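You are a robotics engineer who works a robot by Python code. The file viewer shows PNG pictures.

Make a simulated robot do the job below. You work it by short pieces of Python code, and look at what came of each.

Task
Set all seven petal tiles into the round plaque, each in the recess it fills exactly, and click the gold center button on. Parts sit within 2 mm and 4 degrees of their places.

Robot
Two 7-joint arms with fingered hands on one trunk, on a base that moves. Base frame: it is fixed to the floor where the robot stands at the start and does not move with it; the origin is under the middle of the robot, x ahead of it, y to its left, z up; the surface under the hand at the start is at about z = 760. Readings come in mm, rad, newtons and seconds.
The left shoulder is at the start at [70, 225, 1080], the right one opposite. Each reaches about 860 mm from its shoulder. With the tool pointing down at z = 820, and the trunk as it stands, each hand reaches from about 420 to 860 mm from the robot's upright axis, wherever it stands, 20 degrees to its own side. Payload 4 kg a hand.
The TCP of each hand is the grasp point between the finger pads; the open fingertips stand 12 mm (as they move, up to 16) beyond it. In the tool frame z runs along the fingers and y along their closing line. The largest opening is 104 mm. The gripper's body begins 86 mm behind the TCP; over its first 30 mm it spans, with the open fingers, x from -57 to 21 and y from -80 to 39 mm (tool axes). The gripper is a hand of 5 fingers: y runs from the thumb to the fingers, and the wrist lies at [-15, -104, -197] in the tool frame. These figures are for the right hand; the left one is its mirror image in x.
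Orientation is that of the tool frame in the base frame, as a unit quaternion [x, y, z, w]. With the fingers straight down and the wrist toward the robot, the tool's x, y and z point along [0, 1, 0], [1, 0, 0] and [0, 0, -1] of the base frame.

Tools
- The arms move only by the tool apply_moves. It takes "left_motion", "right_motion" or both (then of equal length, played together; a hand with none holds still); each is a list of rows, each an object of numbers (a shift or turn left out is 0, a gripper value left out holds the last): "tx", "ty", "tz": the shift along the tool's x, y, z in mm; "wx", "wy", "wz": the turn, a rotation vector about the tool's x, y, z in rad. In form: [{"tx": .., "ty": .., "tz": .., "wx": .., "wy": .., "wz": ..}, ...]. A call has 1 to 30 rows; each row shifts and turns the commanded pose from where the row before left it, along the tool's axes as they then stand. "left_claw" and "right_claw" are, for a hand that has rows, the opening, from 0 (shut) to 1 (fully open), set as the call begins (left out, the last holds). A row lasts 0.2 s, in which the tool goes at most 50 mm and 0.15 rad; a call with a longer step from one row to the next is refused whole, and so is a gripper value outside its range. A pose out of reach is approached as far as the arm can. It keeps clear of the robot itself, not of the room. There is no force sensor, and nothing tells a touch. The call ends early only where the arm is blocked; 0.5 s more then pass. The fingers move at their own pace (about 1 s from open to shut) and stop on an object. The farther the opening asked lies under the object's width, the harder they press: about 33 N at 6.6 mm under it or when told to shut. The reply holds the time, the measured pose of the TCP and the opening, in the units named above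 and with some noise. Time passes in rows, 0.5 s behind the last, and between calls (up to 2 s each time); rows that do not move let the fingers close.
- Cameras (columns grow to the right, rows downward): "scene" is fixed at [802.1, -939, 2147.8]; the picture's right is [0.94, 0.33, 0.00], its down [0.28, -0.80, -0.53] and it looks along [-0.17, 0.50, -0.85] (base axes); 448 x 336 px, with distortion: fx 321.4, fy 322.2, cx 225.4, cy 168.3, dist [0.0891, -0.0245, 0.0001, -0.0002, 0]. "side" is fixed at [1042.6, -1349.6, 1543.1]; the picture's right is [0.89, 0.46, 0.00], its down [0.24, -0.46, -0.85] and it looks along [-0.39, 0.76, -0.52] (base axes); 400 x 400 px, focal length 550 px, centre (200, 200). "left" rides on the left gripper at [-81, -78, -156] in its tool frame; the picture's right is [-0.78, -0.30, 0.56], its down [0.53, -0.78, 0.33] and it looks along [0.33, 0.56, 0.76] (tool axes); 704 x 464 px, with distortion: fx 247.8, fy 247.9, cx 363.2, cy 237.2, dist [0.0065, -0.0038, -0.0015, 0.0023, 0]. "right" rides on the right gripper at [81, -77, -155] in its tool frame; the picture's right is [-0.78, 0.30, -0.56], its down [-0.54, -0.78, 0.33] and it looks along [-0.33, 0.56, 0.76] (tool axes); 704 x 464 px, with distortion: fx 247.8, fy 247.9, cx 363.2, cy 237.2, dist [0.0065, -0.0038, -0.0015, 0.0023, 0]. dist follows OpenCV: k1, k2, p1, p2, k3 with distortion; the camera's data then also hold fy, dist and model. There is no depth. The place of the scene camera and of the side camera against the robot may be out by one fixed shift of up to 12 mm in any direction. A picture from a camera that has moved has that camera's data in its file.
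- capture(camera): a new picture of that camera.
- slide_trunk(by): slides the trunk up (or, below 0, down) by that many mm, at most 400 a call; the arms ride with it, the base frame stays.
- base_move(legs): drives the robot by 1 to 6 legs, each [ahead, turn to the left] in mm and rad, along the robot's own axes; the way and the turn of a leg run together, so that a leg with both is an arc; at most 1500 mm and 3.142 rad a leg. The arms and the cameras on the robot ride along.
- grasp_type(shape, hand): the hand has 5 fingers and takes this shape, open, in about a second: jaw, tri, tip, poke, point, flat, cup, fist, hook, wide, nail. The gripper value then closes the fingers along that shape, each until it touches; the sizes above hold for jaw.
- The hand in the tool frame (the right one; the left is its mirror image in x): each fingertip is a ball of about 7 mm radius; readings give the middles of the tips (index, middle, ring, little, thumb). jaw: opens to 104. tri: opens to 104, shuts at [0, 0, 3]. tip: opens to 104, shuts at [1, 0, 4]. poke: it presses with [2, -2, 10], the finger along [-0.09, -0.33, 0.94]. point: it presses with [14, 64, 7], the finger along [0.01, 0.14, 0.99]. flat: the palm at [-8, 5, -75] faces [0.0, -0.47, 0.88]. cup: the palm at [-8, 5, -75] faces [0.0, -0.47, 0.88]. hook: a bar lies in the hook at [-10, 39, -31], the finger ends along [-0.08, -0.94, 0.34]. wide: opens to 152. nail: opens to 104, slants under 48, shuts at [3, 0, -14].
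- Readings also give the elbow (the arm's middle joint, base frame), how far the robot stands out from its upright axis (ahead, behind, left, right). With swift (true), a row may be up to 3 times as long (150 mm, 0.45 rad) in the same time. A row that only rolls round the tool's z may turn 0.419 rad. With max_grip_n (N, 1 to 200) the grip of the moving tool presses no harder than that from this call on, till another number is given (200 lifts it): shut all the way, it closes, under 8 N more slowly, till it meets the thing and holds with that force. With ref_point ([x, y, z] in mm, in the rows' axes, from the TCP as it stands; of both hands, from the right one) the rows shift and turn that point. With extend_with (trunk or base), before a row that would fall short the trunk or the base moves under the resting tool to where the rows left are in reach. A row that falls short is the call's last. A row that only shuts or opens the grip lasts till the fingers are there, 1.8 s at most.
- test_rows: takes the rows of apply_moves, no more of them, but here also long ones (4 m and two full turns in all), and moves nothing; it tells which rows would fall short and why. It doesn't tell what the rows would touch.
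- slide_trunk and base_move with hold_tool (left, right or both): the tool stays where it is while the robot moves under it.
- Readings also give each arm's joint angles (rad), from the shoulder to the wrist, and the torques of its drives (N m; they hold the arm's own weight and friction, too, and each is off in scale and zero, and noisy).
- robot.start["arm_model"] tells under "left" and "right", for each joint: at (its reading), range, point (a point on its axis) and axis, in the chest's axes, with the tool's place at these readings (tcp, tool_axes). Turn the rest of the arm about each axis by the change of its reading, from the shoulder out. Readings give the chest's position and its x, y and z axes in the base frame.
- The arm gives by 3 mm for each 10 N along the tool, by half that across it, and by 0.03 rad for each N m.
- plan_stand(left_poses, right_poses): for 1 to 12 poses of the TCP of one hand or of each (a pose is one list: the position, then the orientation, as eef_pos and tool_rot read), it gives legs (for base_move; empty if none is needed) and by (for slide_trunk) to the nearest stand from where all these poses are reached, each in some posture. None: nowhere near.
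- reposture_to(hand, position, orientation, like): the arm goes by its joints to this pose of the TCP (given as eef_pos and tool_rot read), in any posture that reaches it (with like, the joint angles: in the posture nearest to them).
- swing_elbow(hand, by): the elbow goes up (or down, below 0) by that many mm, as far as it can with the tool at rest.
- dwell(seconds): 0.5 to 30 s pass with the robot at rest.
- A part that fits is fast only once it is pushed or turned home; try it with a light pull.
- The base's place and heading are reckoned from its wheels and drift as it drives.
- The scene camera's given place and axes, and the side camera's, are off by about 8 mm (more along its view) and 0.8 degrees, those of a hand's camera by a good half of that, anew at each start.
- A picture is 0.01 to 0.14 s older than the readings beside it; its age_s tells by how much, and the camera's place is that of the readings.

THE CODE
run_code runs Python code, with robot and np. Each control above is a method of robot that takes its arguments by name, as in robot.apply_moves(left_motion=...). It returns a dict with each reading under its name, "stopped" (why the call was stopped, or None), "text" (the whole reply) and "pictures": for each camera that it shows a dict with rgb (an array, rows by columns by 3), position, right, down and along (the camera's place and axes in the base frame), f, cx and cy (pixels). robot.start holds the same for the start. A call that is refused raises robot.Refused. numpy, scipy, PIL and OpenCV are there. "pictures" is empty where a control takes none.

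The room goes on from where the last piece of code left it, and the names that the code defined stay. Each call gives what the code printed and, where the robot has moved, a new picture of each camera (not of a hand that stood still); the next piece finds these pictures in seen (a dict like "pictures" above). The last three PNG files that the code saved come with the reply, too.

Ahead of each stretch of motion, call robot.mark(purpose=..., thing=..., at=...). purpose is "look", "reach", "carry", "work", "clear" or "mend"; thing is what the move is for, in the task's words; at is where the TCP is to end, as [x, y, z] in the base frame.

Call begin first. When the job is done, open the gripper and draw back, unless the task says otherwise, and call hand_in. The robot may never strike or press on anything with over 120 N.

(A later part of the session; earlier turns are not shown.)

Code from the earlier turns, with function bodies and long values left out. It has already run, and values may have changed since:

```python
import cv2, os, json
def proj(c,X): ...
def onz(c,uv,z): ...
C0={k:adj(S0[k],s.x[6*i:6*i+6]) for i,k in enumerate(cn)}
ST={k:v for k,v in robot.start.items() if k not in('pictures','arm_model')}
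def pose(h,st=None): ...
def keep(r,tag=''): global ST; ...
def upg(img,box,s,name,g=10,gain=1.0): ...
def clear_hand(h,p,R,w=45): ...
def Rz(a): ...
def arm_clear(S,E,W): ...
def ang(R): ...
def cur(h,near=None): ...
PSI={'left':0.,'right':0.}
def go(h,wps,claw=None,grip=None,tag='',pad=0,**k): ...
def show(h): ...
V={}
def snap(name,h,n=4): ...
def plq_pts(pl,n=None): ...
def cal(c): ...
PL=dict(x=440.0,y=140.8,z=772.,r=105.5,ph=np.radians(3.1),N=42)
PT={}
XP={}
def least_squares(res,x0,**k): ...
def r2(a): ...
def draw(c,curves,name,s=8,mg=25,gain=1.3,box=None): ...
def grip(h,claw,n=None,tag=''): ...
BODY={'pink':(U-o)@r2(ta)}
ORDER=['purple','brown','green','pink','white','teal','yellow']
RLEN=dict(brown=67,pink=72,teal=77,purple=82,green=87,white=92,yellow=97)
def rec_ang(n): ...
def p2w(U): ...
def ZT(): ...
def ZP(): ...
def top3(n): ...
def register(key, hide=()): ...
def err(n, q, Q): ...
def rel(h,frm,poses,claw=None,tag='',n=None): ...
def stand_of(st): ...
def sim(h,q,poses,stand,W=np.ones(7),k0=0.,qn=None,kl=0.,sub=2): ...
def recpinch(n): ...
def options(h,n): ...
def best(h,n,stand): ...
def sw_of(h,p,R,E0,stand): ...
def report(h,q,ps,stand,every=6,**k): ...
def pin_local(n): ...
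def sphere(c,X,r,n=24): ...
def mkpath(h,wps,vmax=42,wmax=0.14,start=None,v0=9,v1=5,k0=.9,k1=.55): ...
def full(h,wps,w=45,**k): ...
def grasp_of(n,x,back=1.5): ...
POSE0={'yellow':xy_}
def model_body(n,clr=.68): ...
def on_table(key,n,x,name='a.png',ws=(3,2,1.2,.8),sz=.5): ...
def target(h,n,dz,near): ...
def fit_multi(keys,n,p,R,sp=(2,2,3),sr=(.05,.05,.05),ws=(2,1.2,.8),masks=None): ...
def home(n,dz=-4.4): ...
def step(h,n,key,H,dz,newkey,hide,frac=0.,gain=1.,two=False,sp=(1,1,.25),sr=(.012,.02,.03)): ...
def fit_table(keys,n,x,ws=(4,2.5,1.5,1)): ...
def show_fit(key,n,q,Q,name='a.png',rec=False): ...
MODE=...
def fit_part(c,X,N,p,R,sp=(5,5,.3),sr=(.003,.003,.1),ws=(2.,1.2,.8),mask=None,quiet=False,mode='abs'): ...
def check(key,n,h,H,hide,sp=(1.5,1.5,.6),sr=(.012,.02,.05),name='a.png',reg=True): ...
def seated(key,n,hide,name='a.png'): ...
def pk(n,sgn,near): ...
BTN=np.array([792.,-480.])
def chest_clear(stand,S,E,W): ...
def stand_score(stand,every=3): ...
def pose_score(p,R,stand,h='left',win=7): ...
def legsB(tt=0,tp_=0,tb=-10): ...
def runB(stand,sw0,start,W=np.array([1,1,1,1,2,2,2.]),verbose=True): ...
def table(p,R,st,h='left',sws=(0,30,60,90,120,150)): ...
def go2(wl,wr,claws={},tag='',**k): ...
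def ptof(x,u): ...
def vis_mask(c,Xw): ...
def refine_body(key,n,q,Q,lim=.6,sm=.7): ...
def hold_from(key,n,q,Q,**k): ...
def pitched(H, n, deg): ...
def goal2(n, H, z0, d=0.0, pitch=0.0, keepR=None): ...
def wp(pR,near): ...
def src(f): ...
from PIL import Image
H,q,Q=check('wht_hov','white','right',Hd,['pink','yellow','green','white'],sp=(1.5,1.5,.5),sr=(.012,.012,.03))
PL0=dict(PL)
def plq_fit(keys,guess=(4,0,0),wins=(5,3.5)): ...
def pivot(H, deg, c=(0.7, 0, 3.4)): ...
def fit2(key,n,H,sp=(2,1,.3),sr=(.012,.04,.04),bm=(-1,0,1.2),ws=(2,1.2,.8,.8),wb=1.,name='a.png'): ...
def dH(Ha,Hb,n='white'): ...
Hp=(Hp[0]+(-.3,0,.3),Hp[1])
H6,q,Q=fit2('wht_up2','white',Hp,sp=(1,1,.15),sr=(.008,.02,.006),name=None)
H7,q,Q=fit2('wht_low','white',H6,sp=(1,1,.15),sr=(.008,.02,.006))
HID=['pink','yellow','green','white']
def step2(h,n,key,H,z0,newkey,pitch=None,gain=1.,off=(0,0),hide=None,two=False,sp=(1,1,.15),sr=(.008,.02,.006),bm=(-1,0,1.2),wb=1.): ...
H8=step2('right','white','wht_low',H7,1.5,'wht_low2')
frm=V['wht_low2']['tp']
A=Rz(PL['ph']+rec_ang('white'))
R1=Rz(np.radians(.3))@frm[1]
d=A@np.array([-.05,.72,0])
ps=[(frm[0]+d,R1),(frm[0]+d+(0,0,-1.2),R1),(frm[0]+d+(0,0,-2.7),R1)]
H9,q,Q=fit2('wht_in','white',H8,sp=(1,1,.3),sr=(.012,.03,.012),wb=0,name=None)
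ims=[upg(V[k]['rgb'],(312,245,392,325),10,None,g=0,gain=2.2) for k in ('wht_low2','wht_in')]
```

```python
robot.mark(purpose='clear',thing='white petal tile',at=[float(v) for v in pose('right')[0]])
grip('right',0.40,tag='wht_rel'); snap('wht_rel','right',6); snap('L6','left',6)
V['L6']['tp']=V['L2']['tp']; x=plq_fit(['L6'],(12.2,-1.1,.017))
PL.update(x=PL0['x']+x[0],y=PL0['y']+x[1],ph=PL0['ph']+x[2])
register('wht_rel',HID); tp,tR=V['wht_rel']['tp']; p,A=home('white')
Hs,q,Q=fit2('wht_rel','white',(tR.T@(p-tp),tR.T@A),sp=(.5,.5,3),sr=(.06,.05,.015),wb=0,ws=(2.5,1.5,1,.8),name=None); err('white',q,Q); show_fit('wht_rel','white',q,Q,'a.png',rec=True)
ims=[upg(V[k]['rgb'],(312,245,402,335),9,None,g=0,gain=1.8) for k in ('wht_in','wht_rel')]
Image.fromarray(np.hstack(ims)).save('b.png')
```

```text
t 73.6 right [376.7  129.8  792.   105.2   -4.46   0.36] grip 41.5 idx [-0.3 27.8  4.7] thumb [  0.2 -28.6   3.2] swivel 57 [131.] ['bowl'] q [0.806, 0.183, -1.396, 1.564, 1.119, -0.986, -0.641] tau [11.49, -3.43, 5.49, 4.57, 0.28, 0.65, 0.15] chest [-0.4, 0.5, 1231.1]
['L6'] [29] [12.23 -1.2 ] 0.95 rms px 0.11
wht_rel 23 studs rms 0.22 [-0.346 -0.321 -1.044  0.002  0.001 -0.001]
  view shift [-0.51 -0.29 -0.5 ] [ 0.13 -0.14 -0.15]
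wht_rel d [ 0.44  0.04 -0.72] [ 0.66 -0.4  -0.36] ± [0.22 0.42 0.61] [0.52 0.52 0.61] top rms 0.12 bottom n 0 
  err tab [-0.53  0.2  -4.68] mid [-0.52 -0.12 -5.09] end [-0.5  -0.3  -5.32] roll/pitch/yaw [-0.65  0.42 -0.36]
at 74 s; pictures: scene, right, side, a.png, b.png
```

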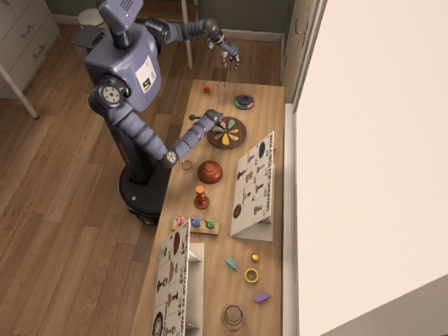

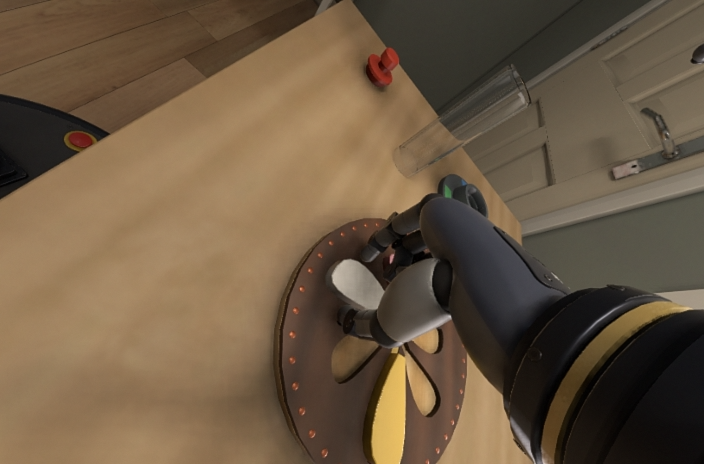

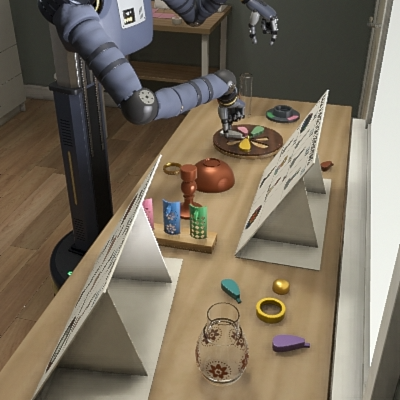

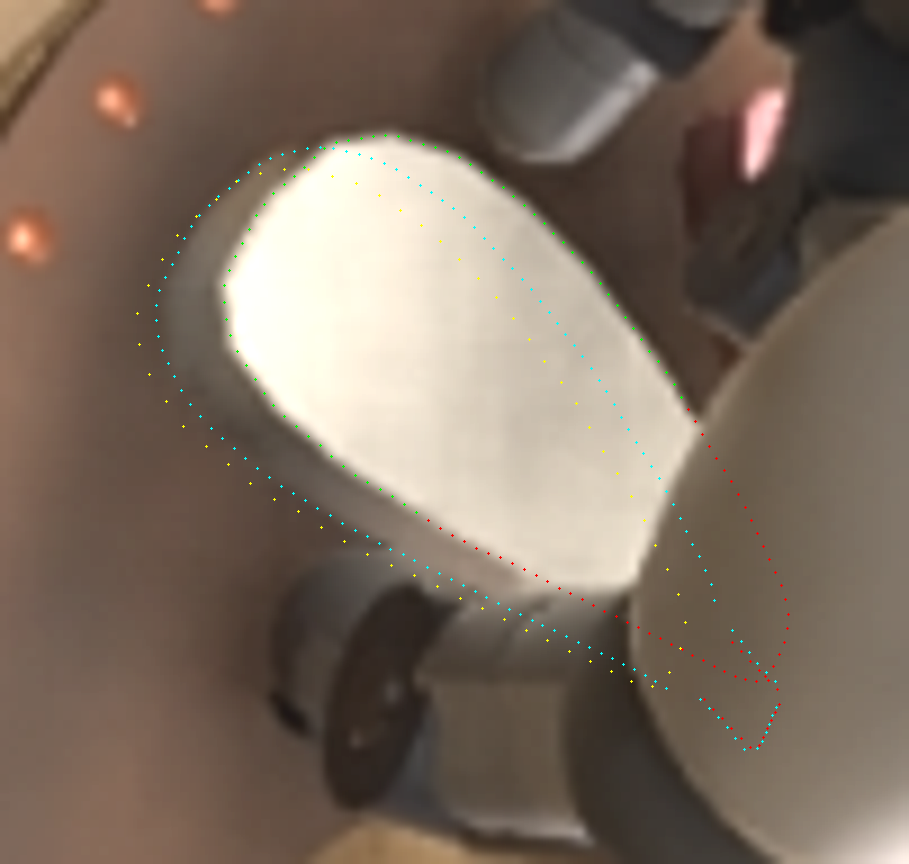

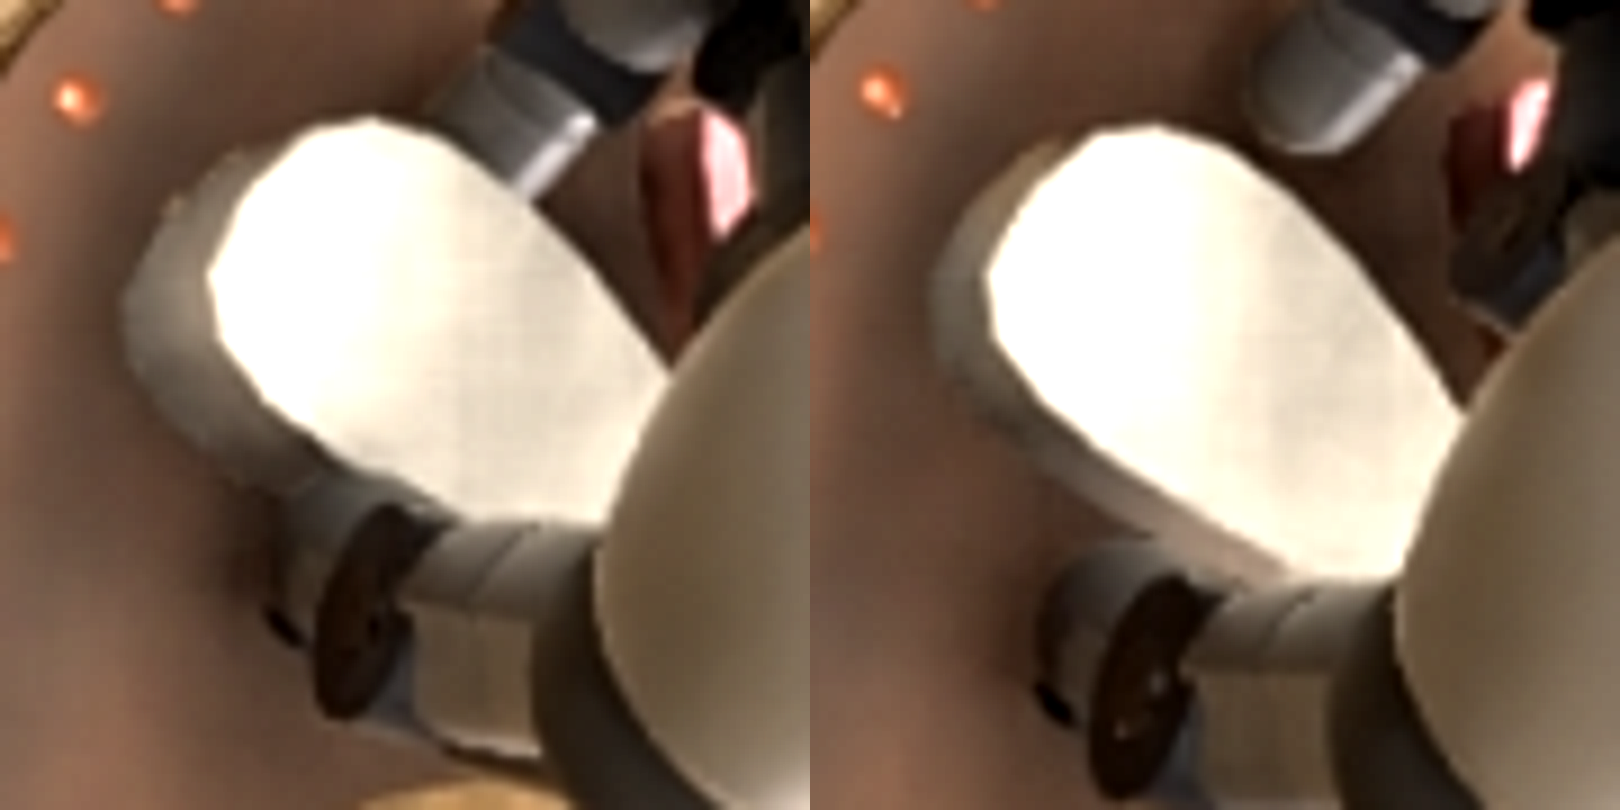

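```python
def gaps(n):
    a=PL['ph']+rec_ang(n); o=np.array([PL['x'],PL['y'],a]); g,phi,w=grasp_of(n,o,2.5); out=[]
    for s in (1,-1):
        d=np.array([np.cos(np.radians(phi+90*s)),np.sin(np.radians(phi+90*s))]); b=g+d*(w/2+7)
        m=ORDER[(ORDER.index(n)+s)%7]; P=BODY[m]@r2(PL['ph']+rec_ang(m)).T+o[:2]; out.append((m,round(np.linalg.norm(P-b,axis=1).min(),1)))
    print(n,g.round(1),round(phi,1),round(w,1),out)
for n in ORDER: gaps(n)
for n,s,near in (('teal',-1,60),('brown',1,0),('purple',1,-50)): print(n,pk(n,s,near))
def legsB(tt=0,tp_=0,tb=-10):
    L=[]
    g,a,r,b=pk('teal',-1,60)
    L+=[('teal pick',[(690,-470,1075,25),(g[0]+8,g[1]+12,900,a-4,tt),(g[0],g[1],810,a,tt),(*g,775.5,a,tt)]),('teal place',[(g[0],g[1]+3,820,a,tt),(672,-460,880,a+5,tt),(625,-300,890,a+30,tt),(525,-60,865,b-22,tt),(r[0]+10,r[1]-10,820,b,tt),(*r,810,b,tt),(*r,791,b,tt)])]
    r2_,b2=r,b
    g,a,r,b=pk('brown',1,0)
    L+=[('brown pick',[(*r2_,820,b2),(540,150,845,55,tb),(g[0]-10,g[1]+12,825,a,tb),(*g,800,a,tb),(*g,775.5,a,tb)]),('brown place',[(g[0]-3,g[1]+3,810,a,tb),(600,150,835,55,tb),(*r,815,b,tb),(*r,791,b,tb)])]
    g,a,r2_,b2=pk('purple',1,-50)
    L+=[('purple pick',[(*r,820,b,tb),(530,-30,865,90),(620,-300,890,40),(700,-470,890,-5),(790,-580,860,-42),(g[0]-4,g[1]+4,820,a,tp_),(*g,800,a,tp_),(*g,775.5,a,tp_)]),('purple place',[(g[0]-2,g[1]+2,815,a,tp_),(790,-580,860,-42),(700,-470,890,-10,tp_),(620,-300,890,30,tp_),(535,-40,865,62,tp_),(*r2_,815,b2,tp_),(*r2_,791,b2,tp_)])]
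    a=10;b=60
    L+=[('btn pick',[(*r2_,820,b2),(535,-40,865,65),(620,-300,890,40,4),(700,-470,885,18,8),(BTN[0]-8,BTN[1]-4,820,a,10),(*BTN,800,a,10),(*BTN,775,a,10)]),('btn place',[(*BTN,805,a,10),(700,-470,885,18,10),(620,-300,890,35,10),(530,-40,865,52,10),(PL['x'],PL['y'],830,b,10),(PL['x'],PL['y'],795,b,10)])]
    return L
s0=np.array([700,-215,1110,-5,0,0.]); PATHS=[]
for nm,w in legsB():
    ps,out=mkpath('left',w,start=s0); s0=out[-1]; PATHS.append((nm,ps)); cl=[clear_hand('left',p,R) for p,R in ps]; print(nm,len(ps),min(cl),cl.index(min(cl)))
res_=[]
for nn in (100,112):
  for y in (-420,-460,-500):
    for hd in (-20,-10,0,10):
      for z in (1260,1290,1320):
        x=(nn-.222*y)/.975; res_.append((stand_score((x,y,hd,z)),nn,round(x),y,hd,z))
res_.sort(key=lambda r:-r[0][0][0])
for r in res_[:16]: print(r)
```

```text
purple [500.3 110.5] -10.6 29.3 [('brown', np.float64(17.6)), ('yellow', np.float64(22.6))]
brown [488.4 156.8] 41.8 24.7 [('green', np.float64(10.6)), ('purple', np.float64(17.2))]
green [455.8 197.2] 90.7 31.0 [('pink', np.float64(20.0)), ('brown', np.float64(26.4))]
pink [411.3 172.8] 144.7 26.0 [('white', np.float64(11.2)), ('green', np.float64(18.1))]
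white [377.5 130.1] 194.6 32.4 [('teal', np.float64(21.1)), ('pink', np.float64(28.4))]
teal [412.1  88.2] 247.0 28.1 [('yellow', np.float64(13.0)), ('white', np.float64(20.4))]
yellow [464.7  65.3] 296.5 34.0 [('purple', np.float64(22.8)), ('teal', np.float64(29.2))]
teal (array([ 694.131, -532.595]), np.float64(62.80000000000001), array([412.108,  88.154]), np.float64(157.02281812553218))
brown (array([713.384,  85.046]), np.float64(-9.400000000000006), array([488.446, 156.805]), np.float64(131.80853241124643))
purple (array([ 848.817, -628.288]), np.float64(-51.5), array([500.288, 110.486]), np.float64(79.37996098267502))
teal pick 18 (31, 'card2') 14
teal place 22 (30, 'card2') 1
brown pick 27 (31, 'card1') 26
brown place 23 (37, 'card1') 0
purple pick 30 (15, 'card1') 17
purple place 27 (17, 'card1') 9
btn pick 23 (22, 'card1') 15
btn place 24 (21, 'card1') 5
([(16, 'teal place'), (21, 'teal pick'), (24, 'purple place')], 100, 216, -500, -10, 1290)
([(15, 'purple pick'), (16, 'teal place'), (22, 'btn place')], 112, 220, -460, -10, 1290)
([(13, 'teal pick'), (14, 'teal place'), (19, 'purple place')], 112, 229, -500, -10, 1290)
([(13, 'teal pick'), (21, 'teal place'), (26, 'brown pick')], 112, 229, -500, -10, 1320)
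([(8, 'teal place'), (21, 'purple place'), (26, 'purple pick')], 112, 229, -500, 0, 1260)
([(7, 'teal pick'), (14, 'teal place'), (24, 'btn place')], 100, 207, -460, -20, 1320)
([(2, 'brown pick'), (9, 'purple pick'), (21, 'teal pick')], 100, 216, -500, -10, 1320)
([(1, 'teal place'), (14, 'teal pick'), (15, 'brown pick')], 100, 198, -420, -20, 1290)
([(1, 'teal place'), (10, 'brown pick'), (12, 'purple place')], 100, 207, -460, -10, 1260)
([(-1, 'teal pick'), (14, 'teal place'), (21, 'btn place')], 112, 220, -460, -20, 1320)
([(-2, 'teal place'), (6, 'teal pick'), (11, 'brown pick')], 112, 211, -420, -20, 1290)
([(-4, 'teal pick'), (-1, 'brown pick'), (14, 'teal place')], 100, 216, -500, -20, 1320)
([(-4, 'teal place'), (6, 'purple place'), (10, 'brown pick')], 112, 220, -460, -10, 1260)
([(-6, 'teal place'), (-4, 'teal pick'), (13, 'purple place')], 100, 216, -500, -20, 1290)
([(-6, 'teal place'), (9, 'purple place'), (13, 'brown pick')], 100, 216, -500, -10, 1260)
([(-7, 'teal place'), (6, 'teal pick'), (13, 'purple place')], 100, 207, -460, -20, 1290)
at 74 s; pictures: none, as the robot has not moved
```

```python
for st in ((222,-485,-10,1300),(228,-490,-8,1305)):
    print(st)
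    for nm,ps in PATHS:
        sc=[pose_score(p,R,st,win=5) for p,R in ps]; i=int(np.argmin([s[0] for s in sc])); print('  ',nm,'worst',i,ps[i][0].round(),sc[i],'| end',sc[-1])
c=C0['side']; cs=C0['scene']
a=robot.capture(camera='scene')['pictures']['scene']; b=robot.capture(camera='side')['pictures']['side']
Image.fromarray(a['rgb']).resize((1344,1008),Image.BICUBIC).save('a.png'); Image.fromarray(b['rgb']).resize((1200,1200),Image.BICUBIC).save('b.png')
```

```text
(222, -485, -10, 1300)
   teal pick worst 2 [ 695. -301. 1108.] (16, [], 'J4') | end (39, [(50, 125)], 'card2')
   teal place worst 17 [443.  54. 833.] (31, [(0, 0), (80, 110)], 'J6') | end (50, [(0, 35), (50, 130), (150, 150)], 'J1')
   brown pick worst 1 [415.  91. 827.] (32, [(0, 15), (70, 105)], 'J1') | end (60, [(0, 115), (150, 150)], 'ok')
   brown place worst 0 [713.  86. 789.] (60, [(0, 120), (150, 150)], 'ok') | end (60, [(0, 150)], 'ok')
   purple pick worst 10 [ 576. -180.  883.] (35, [(0, 120)], 'J4') | end (41, [(0, 130)], 'straight')
   purple place worst 15 [ 582. -196.  885.] (26, [(5, 120)], 'J4') | end (60, [(0, 110)], 'ok')
   btn pick worst 8 [ 575. -174.  883.] (31, [(5, 120)], 'J4') | end (60, [(10, 130)], 'ok')
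   btn place worst 12 [ 571. -156.  880.] (36, [(5, 120)], 'J4') | end (60, [(0, 95)], 'ok')
(228, -490, -8, 1305)
   teal pick worst 2 [ 695. -301. 1108.] (17, [], 'J4') | end (38, [(55, 125)], 'card2')
   teal place worst 1 [ 694. -529.  824.] (32, [(70, 130)], 'card2') | end (57, [(0, 150)], 'J1')
   brown pick worst 1 [415.  91. 827.] (37, [(0, 20), (70, 110)], 'J6') | end (60, [(0, 115)], 'ok')
   brown place worst 0 [713.  86. 789.] (60, [(0, 115)], 'ok') | end (60, [(0, 150)], 'ok')
   purple pick worst 29 [ 849. -628.  776.] (31, [(0, 130)], 'straight') | end (31, [(0, 130)], 'straight')
   purple place worst 15 [ 582. -196.  885.] (30, [(5, 120)], 'J4') | end (60, [(0, 120)], 'ok')
   btn pick worst 8 [ 575. -174.  883.] (34, [(5, 120)], 'J4') | end (60, [(10, 125)], 'ok')
   btn place worst 9 [ 610. -274.  890.] (39, [(0, 25), (80, 120)], 'J3') | end (60, [(0, 100)], 'ok')
at 74 s; pictures: a.png, b.png
```

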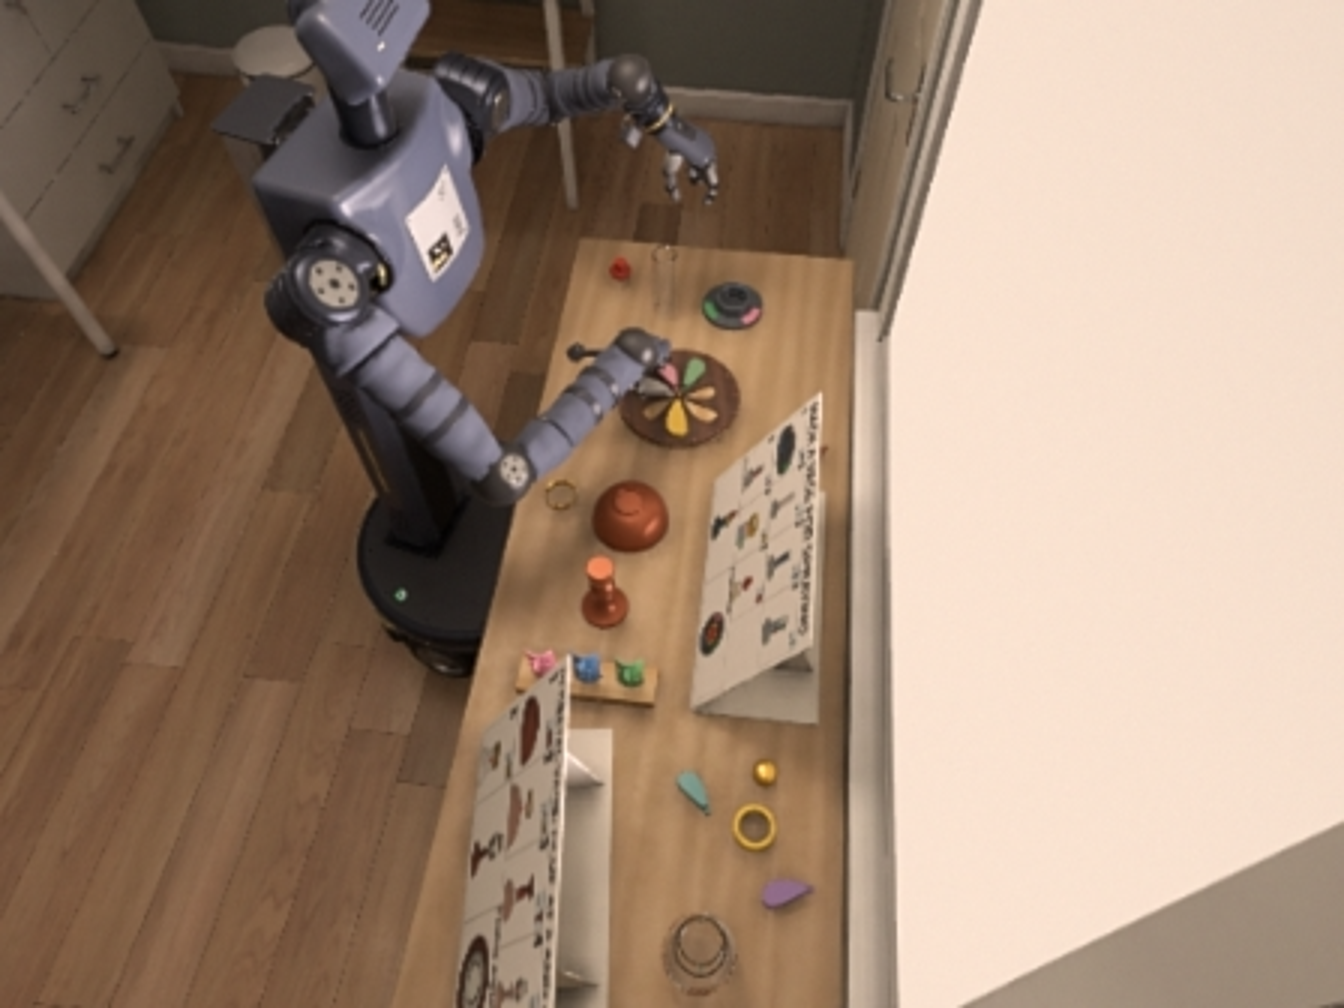

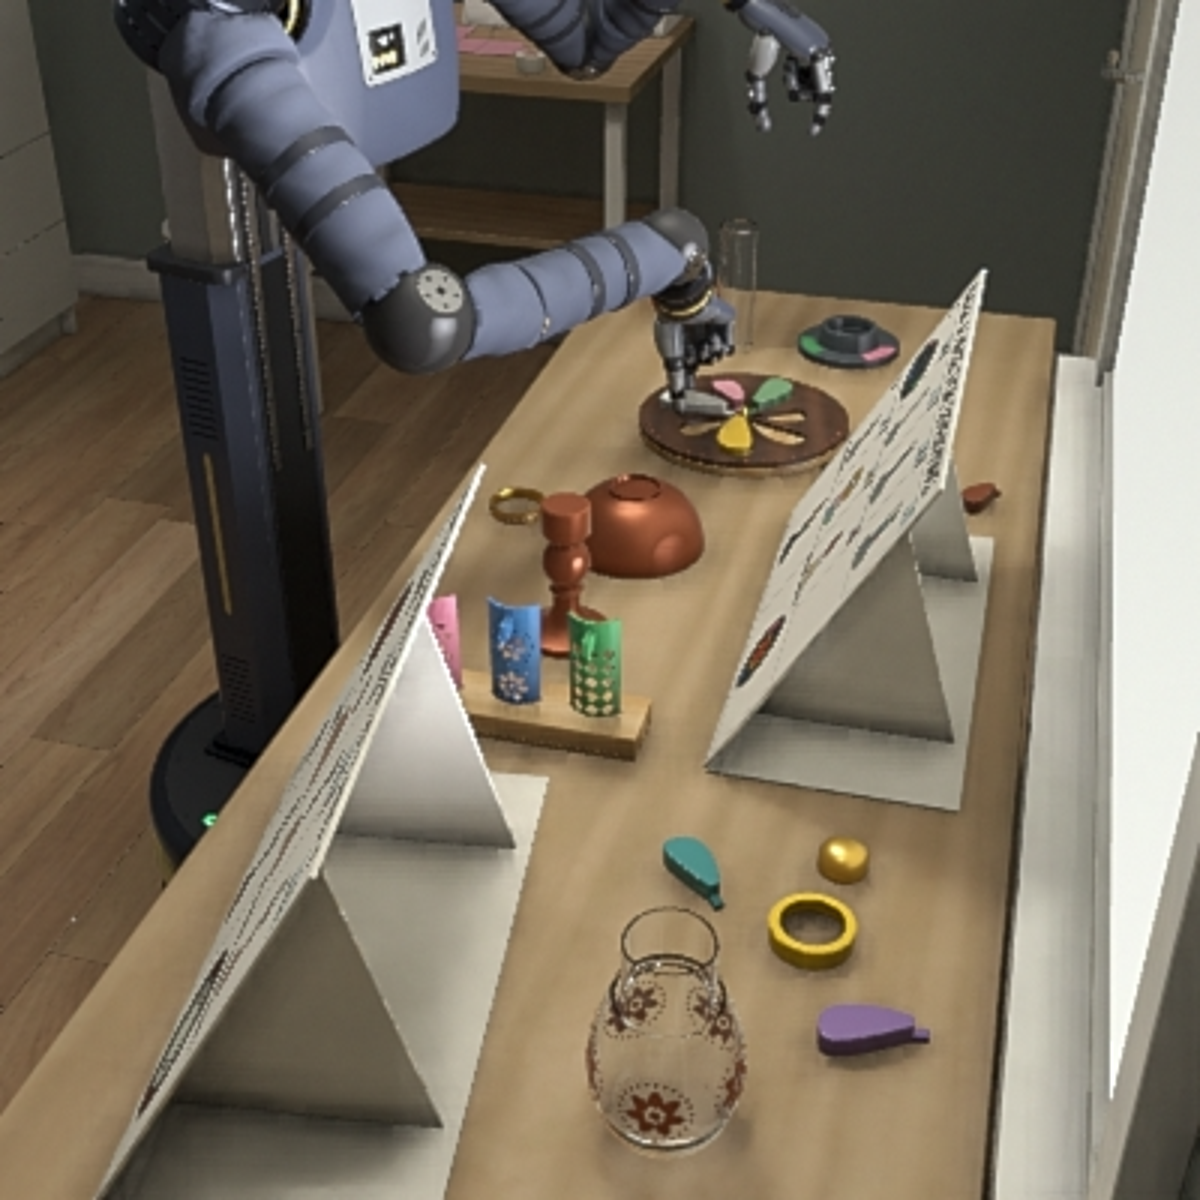

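```python
print('pole foot',onz(C0['scene'],np.array([36.,117.]),0), 'pole up', [onz(C0['scene'],np.array([1.,68.]),z) for z in (300,600,900)])
print('column', onz(C0['side'],np.array([50.,88.]),900), [proj(C0['side'],np.array(p,float)).round()*3 for p in ((0,0,760),(-50,-60,760),(-50,60,760),(-170,-60,760))])
def drive(legs,s=(3.1,1.1,.003)):
    x,y,h=s; P=[(x,y,h)]
    for a,t in legs:
        for i in range(20): x+=a/20*np.cos(h+t/40); y+=a/20*np.sin(h+t/40); h+=t/20; P.append((x,y,h))
    return np.array(P)
goalB=np.array([228,-490,np.radians(-8)])
mk=lambda v:[[50,v[0]],[v[1],0],[60,goalB[2]-.003-v[0]]]
v=least_squares(lambda v:drive(mk(v))[-1,:2]-goalB[:2],[-1.3,400]).x; legs=mk(v); P=drive(legs); print(legs,P[-1],'edge dist',(213-.975*P[:,0]-.222*P[:,1])[::10].round())
# left arm and hand against the things on the table along the route (trunk +75)
pL,RL=pose('left'); EL=np.array(ST['left_elbow']); worst=[]
for x,y,h in P:
    G=Rz(h); T=lambda p:G@(np.array(p,float)+(0,0,75))+(x,y,0)
    c,k=arm_clear(T((70,225,1231)),T(EL)[None],T(pL+RL@(15,-104,-197))); worst.append((round(c[0]),str(k[0]))); worst.append(clear_hand('left',T(pL),G@RL))
print(min(worst))
st=(0,0,0,1306); s0=cur('right',PSI['right'])+(0,0,75,0,0,0)
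for w in ([(372,110,885,100,-4),(330,-150,960,60),(170,-470,1000,0)],[(372,110,885,100,-4),(380,-120,1000,70),(400,-340,1110,20)]):
    ps,out=mkpath('right',w,start=s0); cl=[clear_hand('right',p,R) for p,R in ps]; print(len(ps),min(cl)); o=sim('right',ST['right_joint angles'],ps,st); report('right',ST['right_joint angles'],ps,st,W=np.array([1,1,1,1,2,2,2.])); print(o[-1][1][3].round())
```

```text
pole foot [[-1349.316   343.662     0.   ]] pole up [array([[-1621.013,   517.017,   300.   ]]), array([[-1227.21 ,   281.282,   600.   ]]), array([[-833.407,   45.547,  900.   ]])]
column [[-179.279  -53.698  900.   ]] [array([327., 396.]), array([258., 408.]), array([321., 369.]), array([171., 387.])]
[[50, np.float64(-1.250794215868759)], [np.float64(450.6805719218243), 0], [60, np.float64(1.1081678757092126)]] [ 228.   -490.     -0.14] edge dist [210. 189. 179. 156. 134. 123.  99.]
(73, 'card1')
19 (128, 'bowl')
   arm clearance (191, 'candle', 0) limit margin (np.float64(-0.03), 'J4', 11) swivel [58, 76, 134, 142, 142] q [ 0.88  2.41 -1.92  2.36  0.09  0.02  1.22]
[-114. -459. 1449.]
17 (137, 'bowl')
   arm clearance (191, 'candle', 0) limit margin (np.float64(0.15), 'J4', 10) swivel [58, 72, 94, 98] q [ 0.87  1.75 -0.93  2.33  1.4  -0.84  0.37]
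[  45. -552. 1350.]
at 74 s; pictures: none, as the robot has not moved
```

```python
for w in ([(368,100,872,100,-4),(330,-200,872,55),(220,-470,860,0)],[(368,100,872,100,-4),(350,-200,880,50),(260,-430,900,10)],[(368,100,872,100,-4),(330,-200,872,45),(230,-450,850,-20)]):
    ps,out=mkpath('right',w,start=s0); cl=[clear_hand('right',p,R) for p,R in ps]; print(len(ps),min(cl)); o=sim('right',ST['right_joint angles'],ps,st,W=np.array([1,1,1,1,2,2,2.])); report('right',ST['right_joint angles'],ps,st,W=np.array([1,1,1,1,2,2,2.])); E=o[-1][1][3]; print(E.round(),ps[-1][0])
    worst=[]
    for x,y,h in P:
        G=Rz(h); T=lambda p:G@np.array(p,float)+(x,y,0); worst.append(clear_hand('right',T(ps[-1][0]),G@ps[-1][1]))
    print('  on the drive',min(worst))
```

```text
19 (59, 'bowl')
   arm clearance (190, 'candle', 0) limit margin (np.float64(0.29), 'J4', 10) swivel [58, 80, 138, 166, 166] q [ 0.14  1.78 -1.54  2.07 -1.07 -0.54  2.58]
[  63. -552. 1356.] [ 220. -470.  860.]
  on the drive (117, 'card2')
17 (55, 'bowl')
   arm clearance (190, 'candle', 0) limit margin (np.float64(0.28), 'J4', 10) swivel [58, 80, 138, 150] q [ 0.36  1.85 -1.53  2.19 -0.81 -0.34  2.2 ]
[  45. -548. 1373.] [ 260. -430.  900.]
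  on the drive (90, 'card2')
20 (57, 'bowl')
   arm clearance (190, 'candle', 0) limit margin (np.float64(0.24), 'J4', 10) swivel [58, 78, 130, 162, 162] q [-0.02  1.69 -1.36  2.17 -0.57 -0.81  2.39]
[  74. -555. 1326.] [ 230. -450.  850.]
  on the drive (103, 'card2')
at 74 s; pictures: none, as the robot has not moved
```

```python
robot.mark(purpose='clear',thing='white petal tile',at=[220.,-470.,860.])
r=keep(robot.slide_trunk(by=75),'trunk'); print(r['stopped']); show('right')
w=[(368,100,872,100,-4),(330,-200,872,55),(220,-470,860,0)]
ps,out=full('right',w)
if ST['right_eef_pos'][2]>855: go('right',w,tag='park')
snap('L7','left',8)
register('L7',HID)
c=cal(V['L7'])
for n in HID:
    p,A=home(n); X,N=top3(n); q,Q=fit_part(c,X,N,p,A,sp=(.5,.5,3),sr=(.08,.05,.015),ws=(2.5,1.5,1,.8),mode=MODE[n]); print(n); err(n,q,Q)
draw(c,[(plq_pts(PL),(0,255,0))]+[(home(n)[0]+top3(n)[0]@home(n)[1].T,(255,0,0)) for n in HID],'a.png',s=6,mg=10);
```

```text
None
t 75.0 right [376.4  130.7  865.9  105.2   -4.46   0.36] grip 41.5 idx [-0.3 27.8  4.7] thumb [  0.2 -28.6   3.2] swivel 58 [190.] ['candle'] q [0.812, 0.185, -1.403, 1.567, 1.121, -0.984, -0.634] tau [11.84, -3.03, 5.85, 4.89, 0.33, 0.52, 0.23] chest [-0.6, 0.5, 1303.5]
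19 rows; min clearance (59, 'bowl') at row 7 | every row is in reach
   arm clearance (189, 'candle', 0) limit margin (np.float64(0.29), 'J4', 9) swivel [58, 80, 136, 166, 166] q [ 0.18  1.79 -1.57  2.07 -1.06 -0.53  2.57]
t 79.2 right [ 223.4  -473.2   861.2     0.16    0.16   -0.  ] grip 41.5 idx [-0.3 27.8  4.7] thumb [  0.2 -28.6   3.2] swivel 165 [253.] ['table'] q [0.148, 1.792, -1.534, 2.056, -1.091, -0.525, 2.608] tau [0.75, 12.41, 2.01, 0.9, -0.1, -0.77, 0.06] chest [0.1, 0.6, 1304.4]
L7 32 studs rms 0.14 [ 1.387 -0.121 -1.69  -0.     0.001 -0.   ]
  view shift [ 0.43 -0.13 -1.05] [ 0.02 -0.05  0.02]
  fit d [-0.91  0.54  3.01] [-0.34 -0.09  0.02] ± [0.24 0.25 1.14] [1.12 1.02 0.28] mad 0.13 n 137 out 2
pink
  err tab [ 0.92  0.36 -1.21] mid [ 0.92  0.38 -1.42] end [ 0.92  0.39 -1.53] roll/pitch/yaw [0.15 0.32 0.02]
  fit d [-0.32  0.81  0.01] [-0.81 -1.86 -0.58] ± [0.26 0.34 0.91] [0.55 0.75 0.17] mad 0.18 n 138 out 2
yellow
  err tab [-0.57  0.72 -5.36] mid [-0.56  0.14 -4.09] end [-0.54 -0.16 -3.37] roll/pitch/yaw [ 1.6  -1.25 -0.58]
  fit d [-0.66  0.28  1.13] [-1.83 -4.19 -0.74] ± [0.33 0.2  1.14] [0.87 1.18 0.33] mad 0.08 n 137 out 0
green
  err tab [-0.1   0.16 -2.46] mid [-0.09 -0.5  -3.43] end [-0.06 -0.86 -4.1 ] roll/pitch/yaw [-4.47  0.98 -0.74]
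  fit d [-0.22  0.47  2.82] [-1.93 -0.98  0.1 ] ± [0.14 0.31 1.02] [0.73 0.86 0.32] mad 0.10 n 138 out 3
white
  err tab [-0.   -0.09 -0.95] mid [-0.01  0.01 -1.73] end [-0.02  0.07 -2.07] roll/pitch/yaw [1.96 0.92 0.1 ]
at 79 s; pictures: scene, right, left, side, a.png
```

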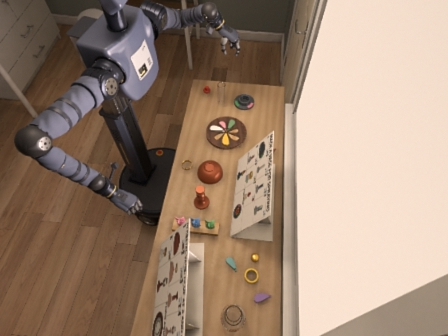

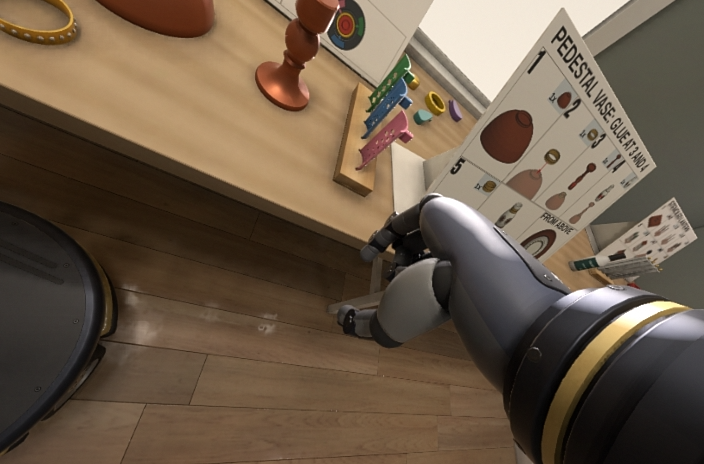

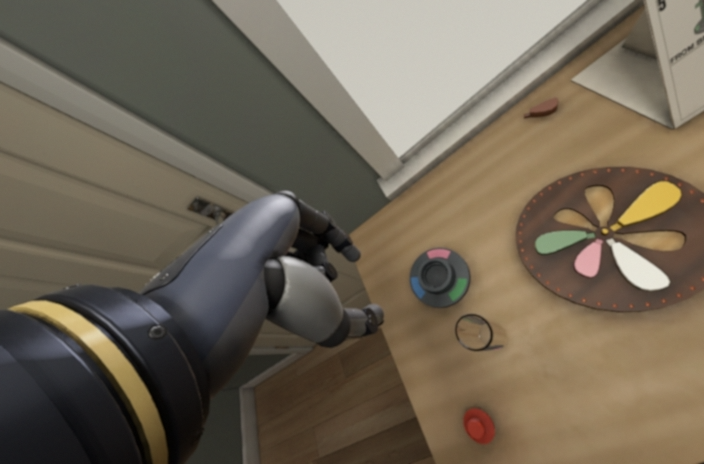

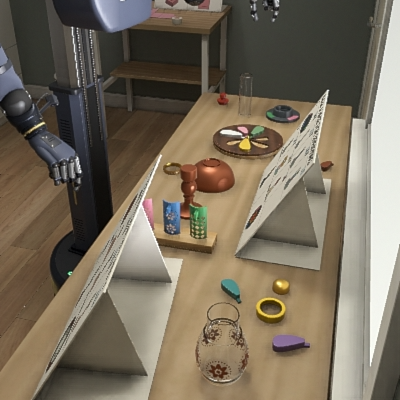

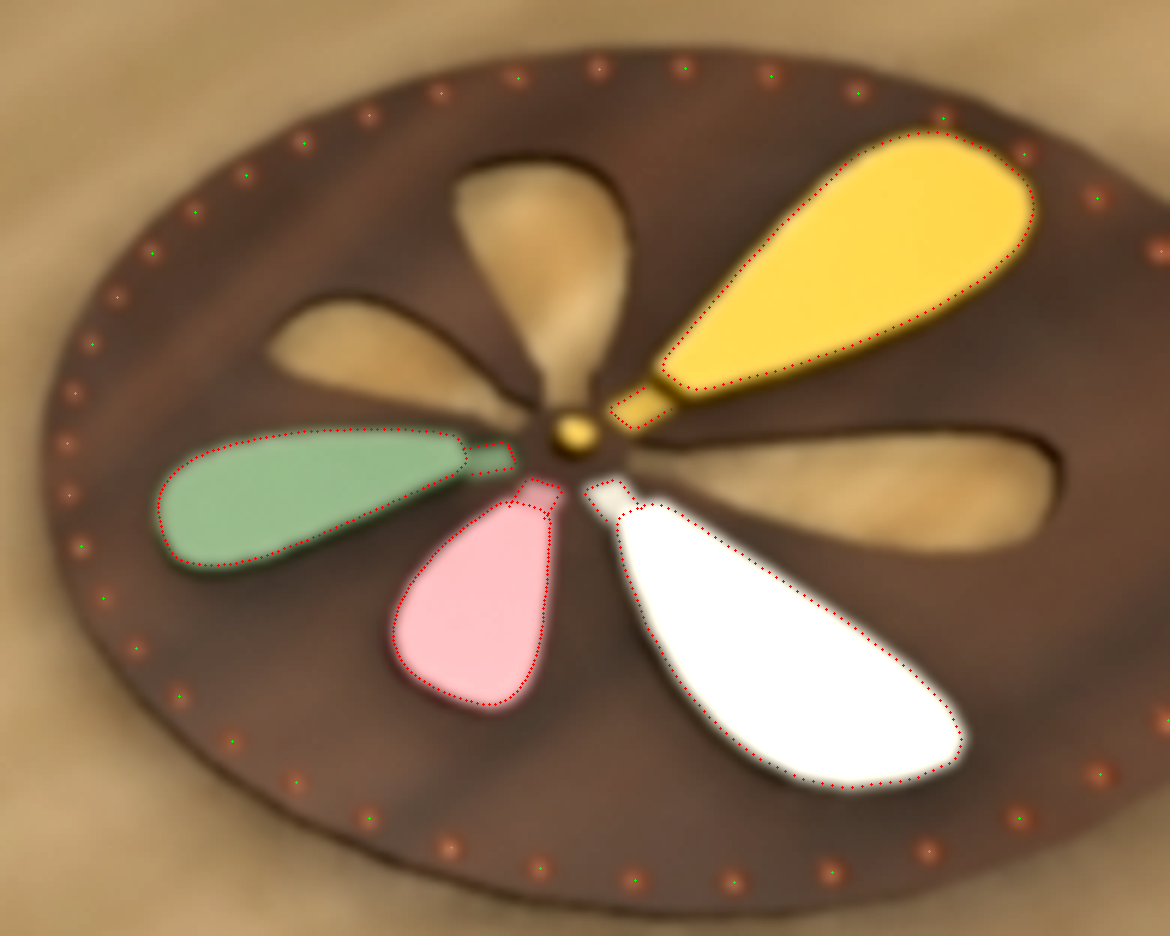

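```python
snap('R3','right',4); c=cal(V['R3'])
upg(V['R3']['rgb'],(300,220,460,360),7,'a.png',g=10,gain=2.0)
for uv in ((332,310),(340,306),(378,296),(376,290)):
    X=onz(c,np.array(uv,float),0)[0]; print(uv,X.round(),'n',round(.975*X[0]+.222*X[1]),'dist to B',np.hypot(*(X[:2]-goalB[:2])).round())
```

```text
(332, 310) [ 467. -835.    0.] n 270 dist to B 419.0
(340, 306) [ 500. -865.    0.] n 296 dist to B 463.0
(378, 296) [  644. -1048.     0.] n 395 dist to B 696.0
(376, 290) [  667. -1027.     0.] n 422 dist to B 693.0
at 79 s; pictures: a.png
```

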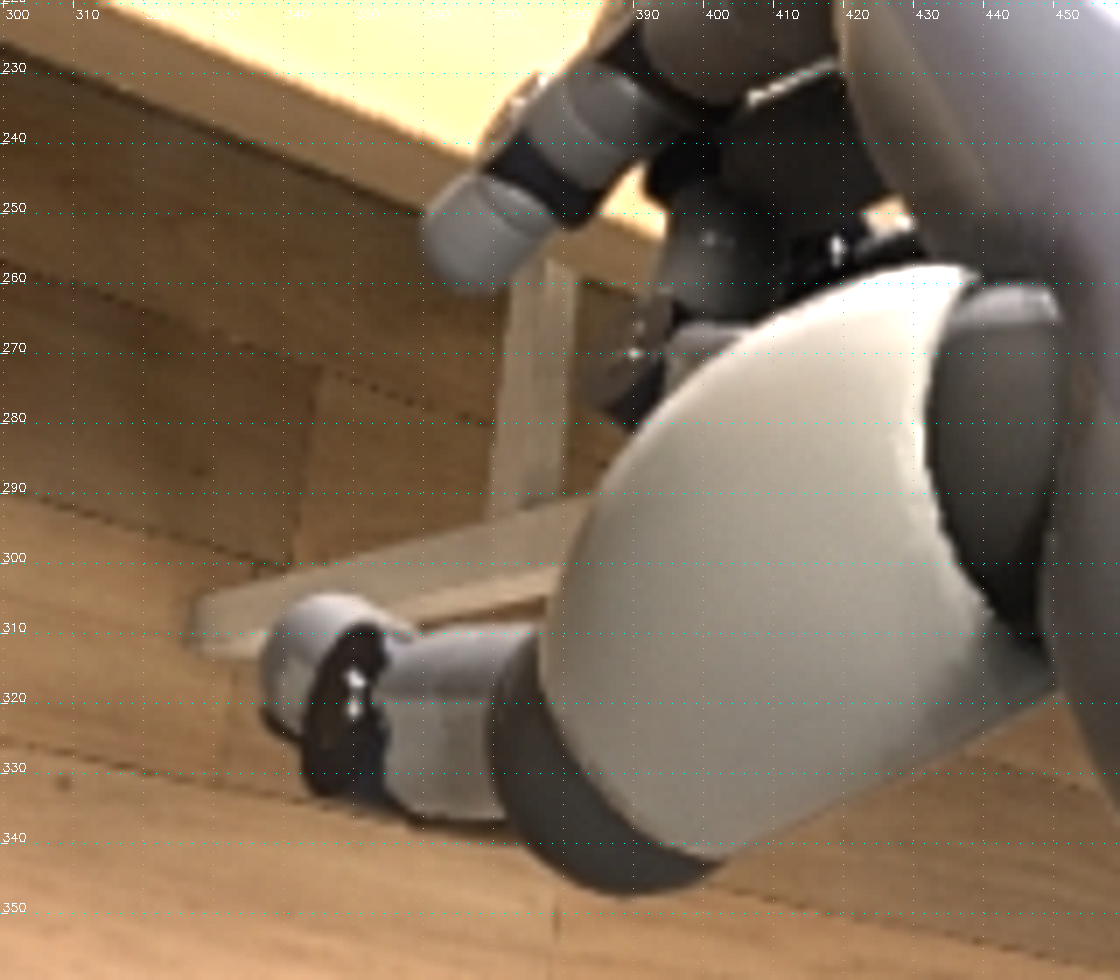

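```python
robot.mark(purpose='reach',thing='teal petal tile',at=[694.,-533.,775.5])
x0,y0,h0=ST['robot x, y, heading']; print(x0,y0,h0)
legs=[[float(a),float(b)] for a,b in legs]
r=keep(robot.base_move(legs=legs),'baseB'); print(r['stopped'],r['robot x, y, heading'],stand_of(ST))
PSI['left']=cur('left',0)[3]; PSI['right']=cur('right',0)[3]; show('left'); show('right')
snap('LB','left',8); snap('RB','right',4)
```

```text
3.1 1.1 0.003
None [201.7, -497.7, -0.143] (202.9, -497.8, np.float64(-8.343211301008717), 1304.1)
t 87.8 left [ 637.7  -187.9  1096.2     1.78    0.08   -0.08] grip 40.0 idx [-0.6 27.   3.5] thumb [  0.2 -27.    3. ] swivel 53 [264.] ['bowl'] q [-0.173, 0.97, 0.447, 2.459, 0.878, -1.669, 0.641] tau [4.65, 10.38, 5.47, 2.07, -0.51, 0.54, 0.05] chest [202.9, -497.8, 1304.1]
t 87.8 right [ 354.3  -997.8   861.5    -7.7    -0.01    0.16] grip 41.5 idx [-0.3 27.8  4.7] thumb [  0.2 -28.6   3.2] swivel 165 [254.] ['table'] q [0.148, 1.794, -1.531, 2.059, -1.086, -0.522, 2.594] tau [0.95, 12.81, 1.92, 1.12, -0.16, -0.77, 0.1] chest [202.9, -497.8, 1304.1]
at 88 s; pictures: scene, right, left, side
```

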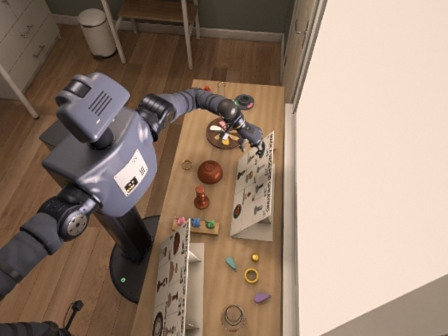

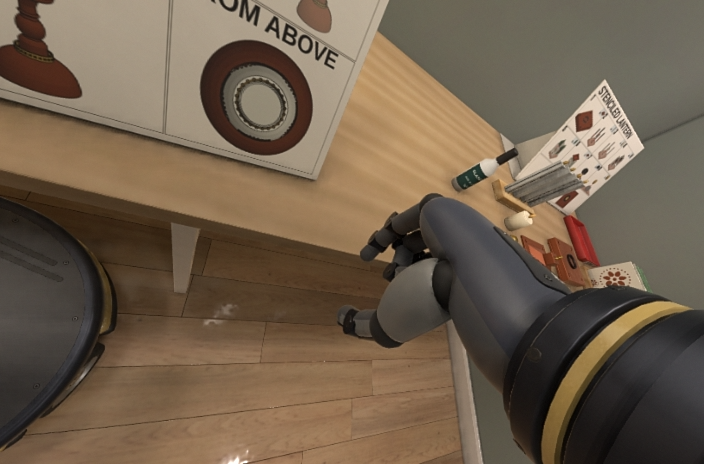

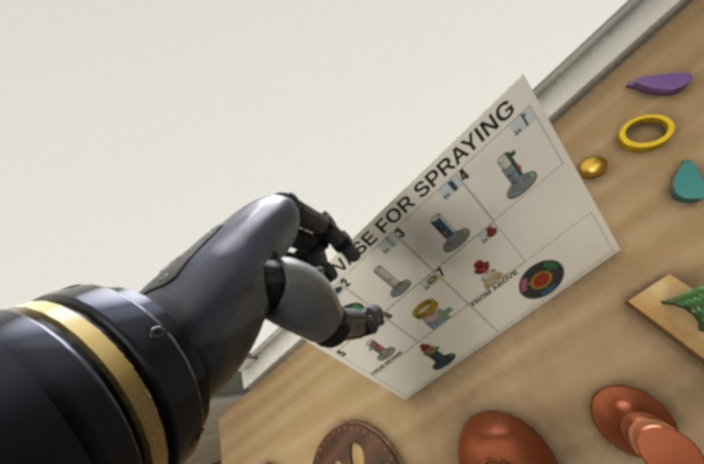

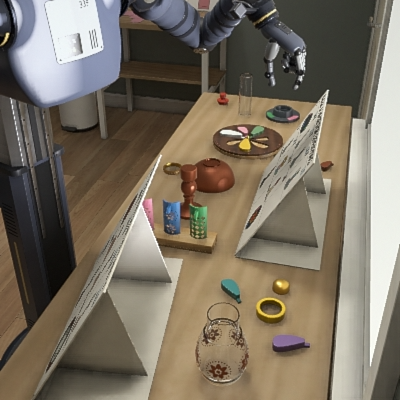

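```python
print({k:v.round(1).tolist() for k,v in XP.items()}); print({k:list(v) for k,v in PT.items()})
c=cal(V['LB']); im=np.array(Image.fromarray(V['LB']['rgb']).resize((1760,1160),Image.BICUBIC))
def dot(im,X,col,s=2.5,lab=None,r=2):
    for u in np.atleast_2d(proj(c,np.array(X,float))):
        if np.isfinite(u).all() and abs(u).max()<2000:
            cv2.circle(im,(int((u[0]+.5)*s),int((u[1]+.5)*s)),r,col,-1)
            if lab: cv2.putText(im,lab,(int(u[0]*s)+5,int(u[1]*s)),0,.5,col,1)
for k,X in XP.items(): dot(im,X,(255,0,0),lab=k)
dot(im,plq_pts(PL),(0,255,0),r=1)
for n in ('teal','purple'): x=POSE0[n]; dot(im,np.r_[x[:2],ZT()]+top3(n)[0]@Rz(x[2]).T,(255,255,0),r=1)
dot(im,np.r_[BTN,770],(0,0,255))
Image.fromarray(im).save('a.png')
```

```text
{'c1TL': [710.4, 16.1, 1023.5], 'c1TR': [801.7, -391.3, 1022.4], 'c1FR': [654.7, -422.4, 761.1], 'c1BR': [840.2, -382.6, 761.0], 'c1FL': [563.6, -17.6, 762.2], 'c1BL': [749.0, 25.1, 761.3], 'c2TL': [516.9, -502.4, 1024.9], 'c2BL': [553.2, -488.3, 761.2], 'bowl': [450.8, -138.0, 820.6], 'candle': [470.5, -303.8, 885.3], 'ring': [321.6, -133.6, 768.6], 'yring': [792.7, -558.0, 774.2], 'tB': [661.6, 596.3, 760.5], 'tF': [109.6, 477.3, 759.3], 'peg': [433.3, 134.7, 784.2], 'holder': [466.5, 386.0, 792.3], 'red': [229.2, 401.5, 792.7], 'vasetop': [769.5, -735.9, 896.7], 'gtop': [344.8, 334.9, 908.7], 'redtop': [227.6, 402.6, 796.7], 'w1': [380.6, -317.8, 775.3], 'w2': [368.1, -325.9, 775.3]}
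{'c1TL': ['scene', 'side', 'Rs', 'pink_pre'], 'c1TR': ['scene', 'side', 'pink_pre'], 'c1FR': ['scene', 'side', 'pink_pre'], 'c1BR': ['scene', 'side'], 'c1FL': ['scene', 'Rs', 'Ls', 'pink_pre', 'pink_at'], 'c1BL': ['scene', 'side', 'Ls', 'pink_pre', 'pink_at'], 'c2TL': ['scene', 'side'], 'c2BL': ['scene', 'side'], 'bowl': ['scene', 'side', 'Rs'], 'candle': ['scene', 'side', 'Rs'], 'ring': ['scene', 'side'], 'yring': ['scene', 'side'], 'tB': ['scene', 'side'], 'tF': ['scene', 'side', 'wht_pre', 'grn_at'], 'peg': ['scene', 'side', 'Ls'], 'holder': ['scene', 'side', 'Ls'], 'vasetop': ['scene', 'side'], 'gtop': ['L1', 'pink_hov', 'wht_pre'], 'redtop': ['L1', 'pink_pre', 'wht_pre'], 'w1': ['R0', 'R2', 'wht_pre'], 'w2': ['R0', 'R2', 'wht_pre']}
at 88 s; pictures: a.png
```

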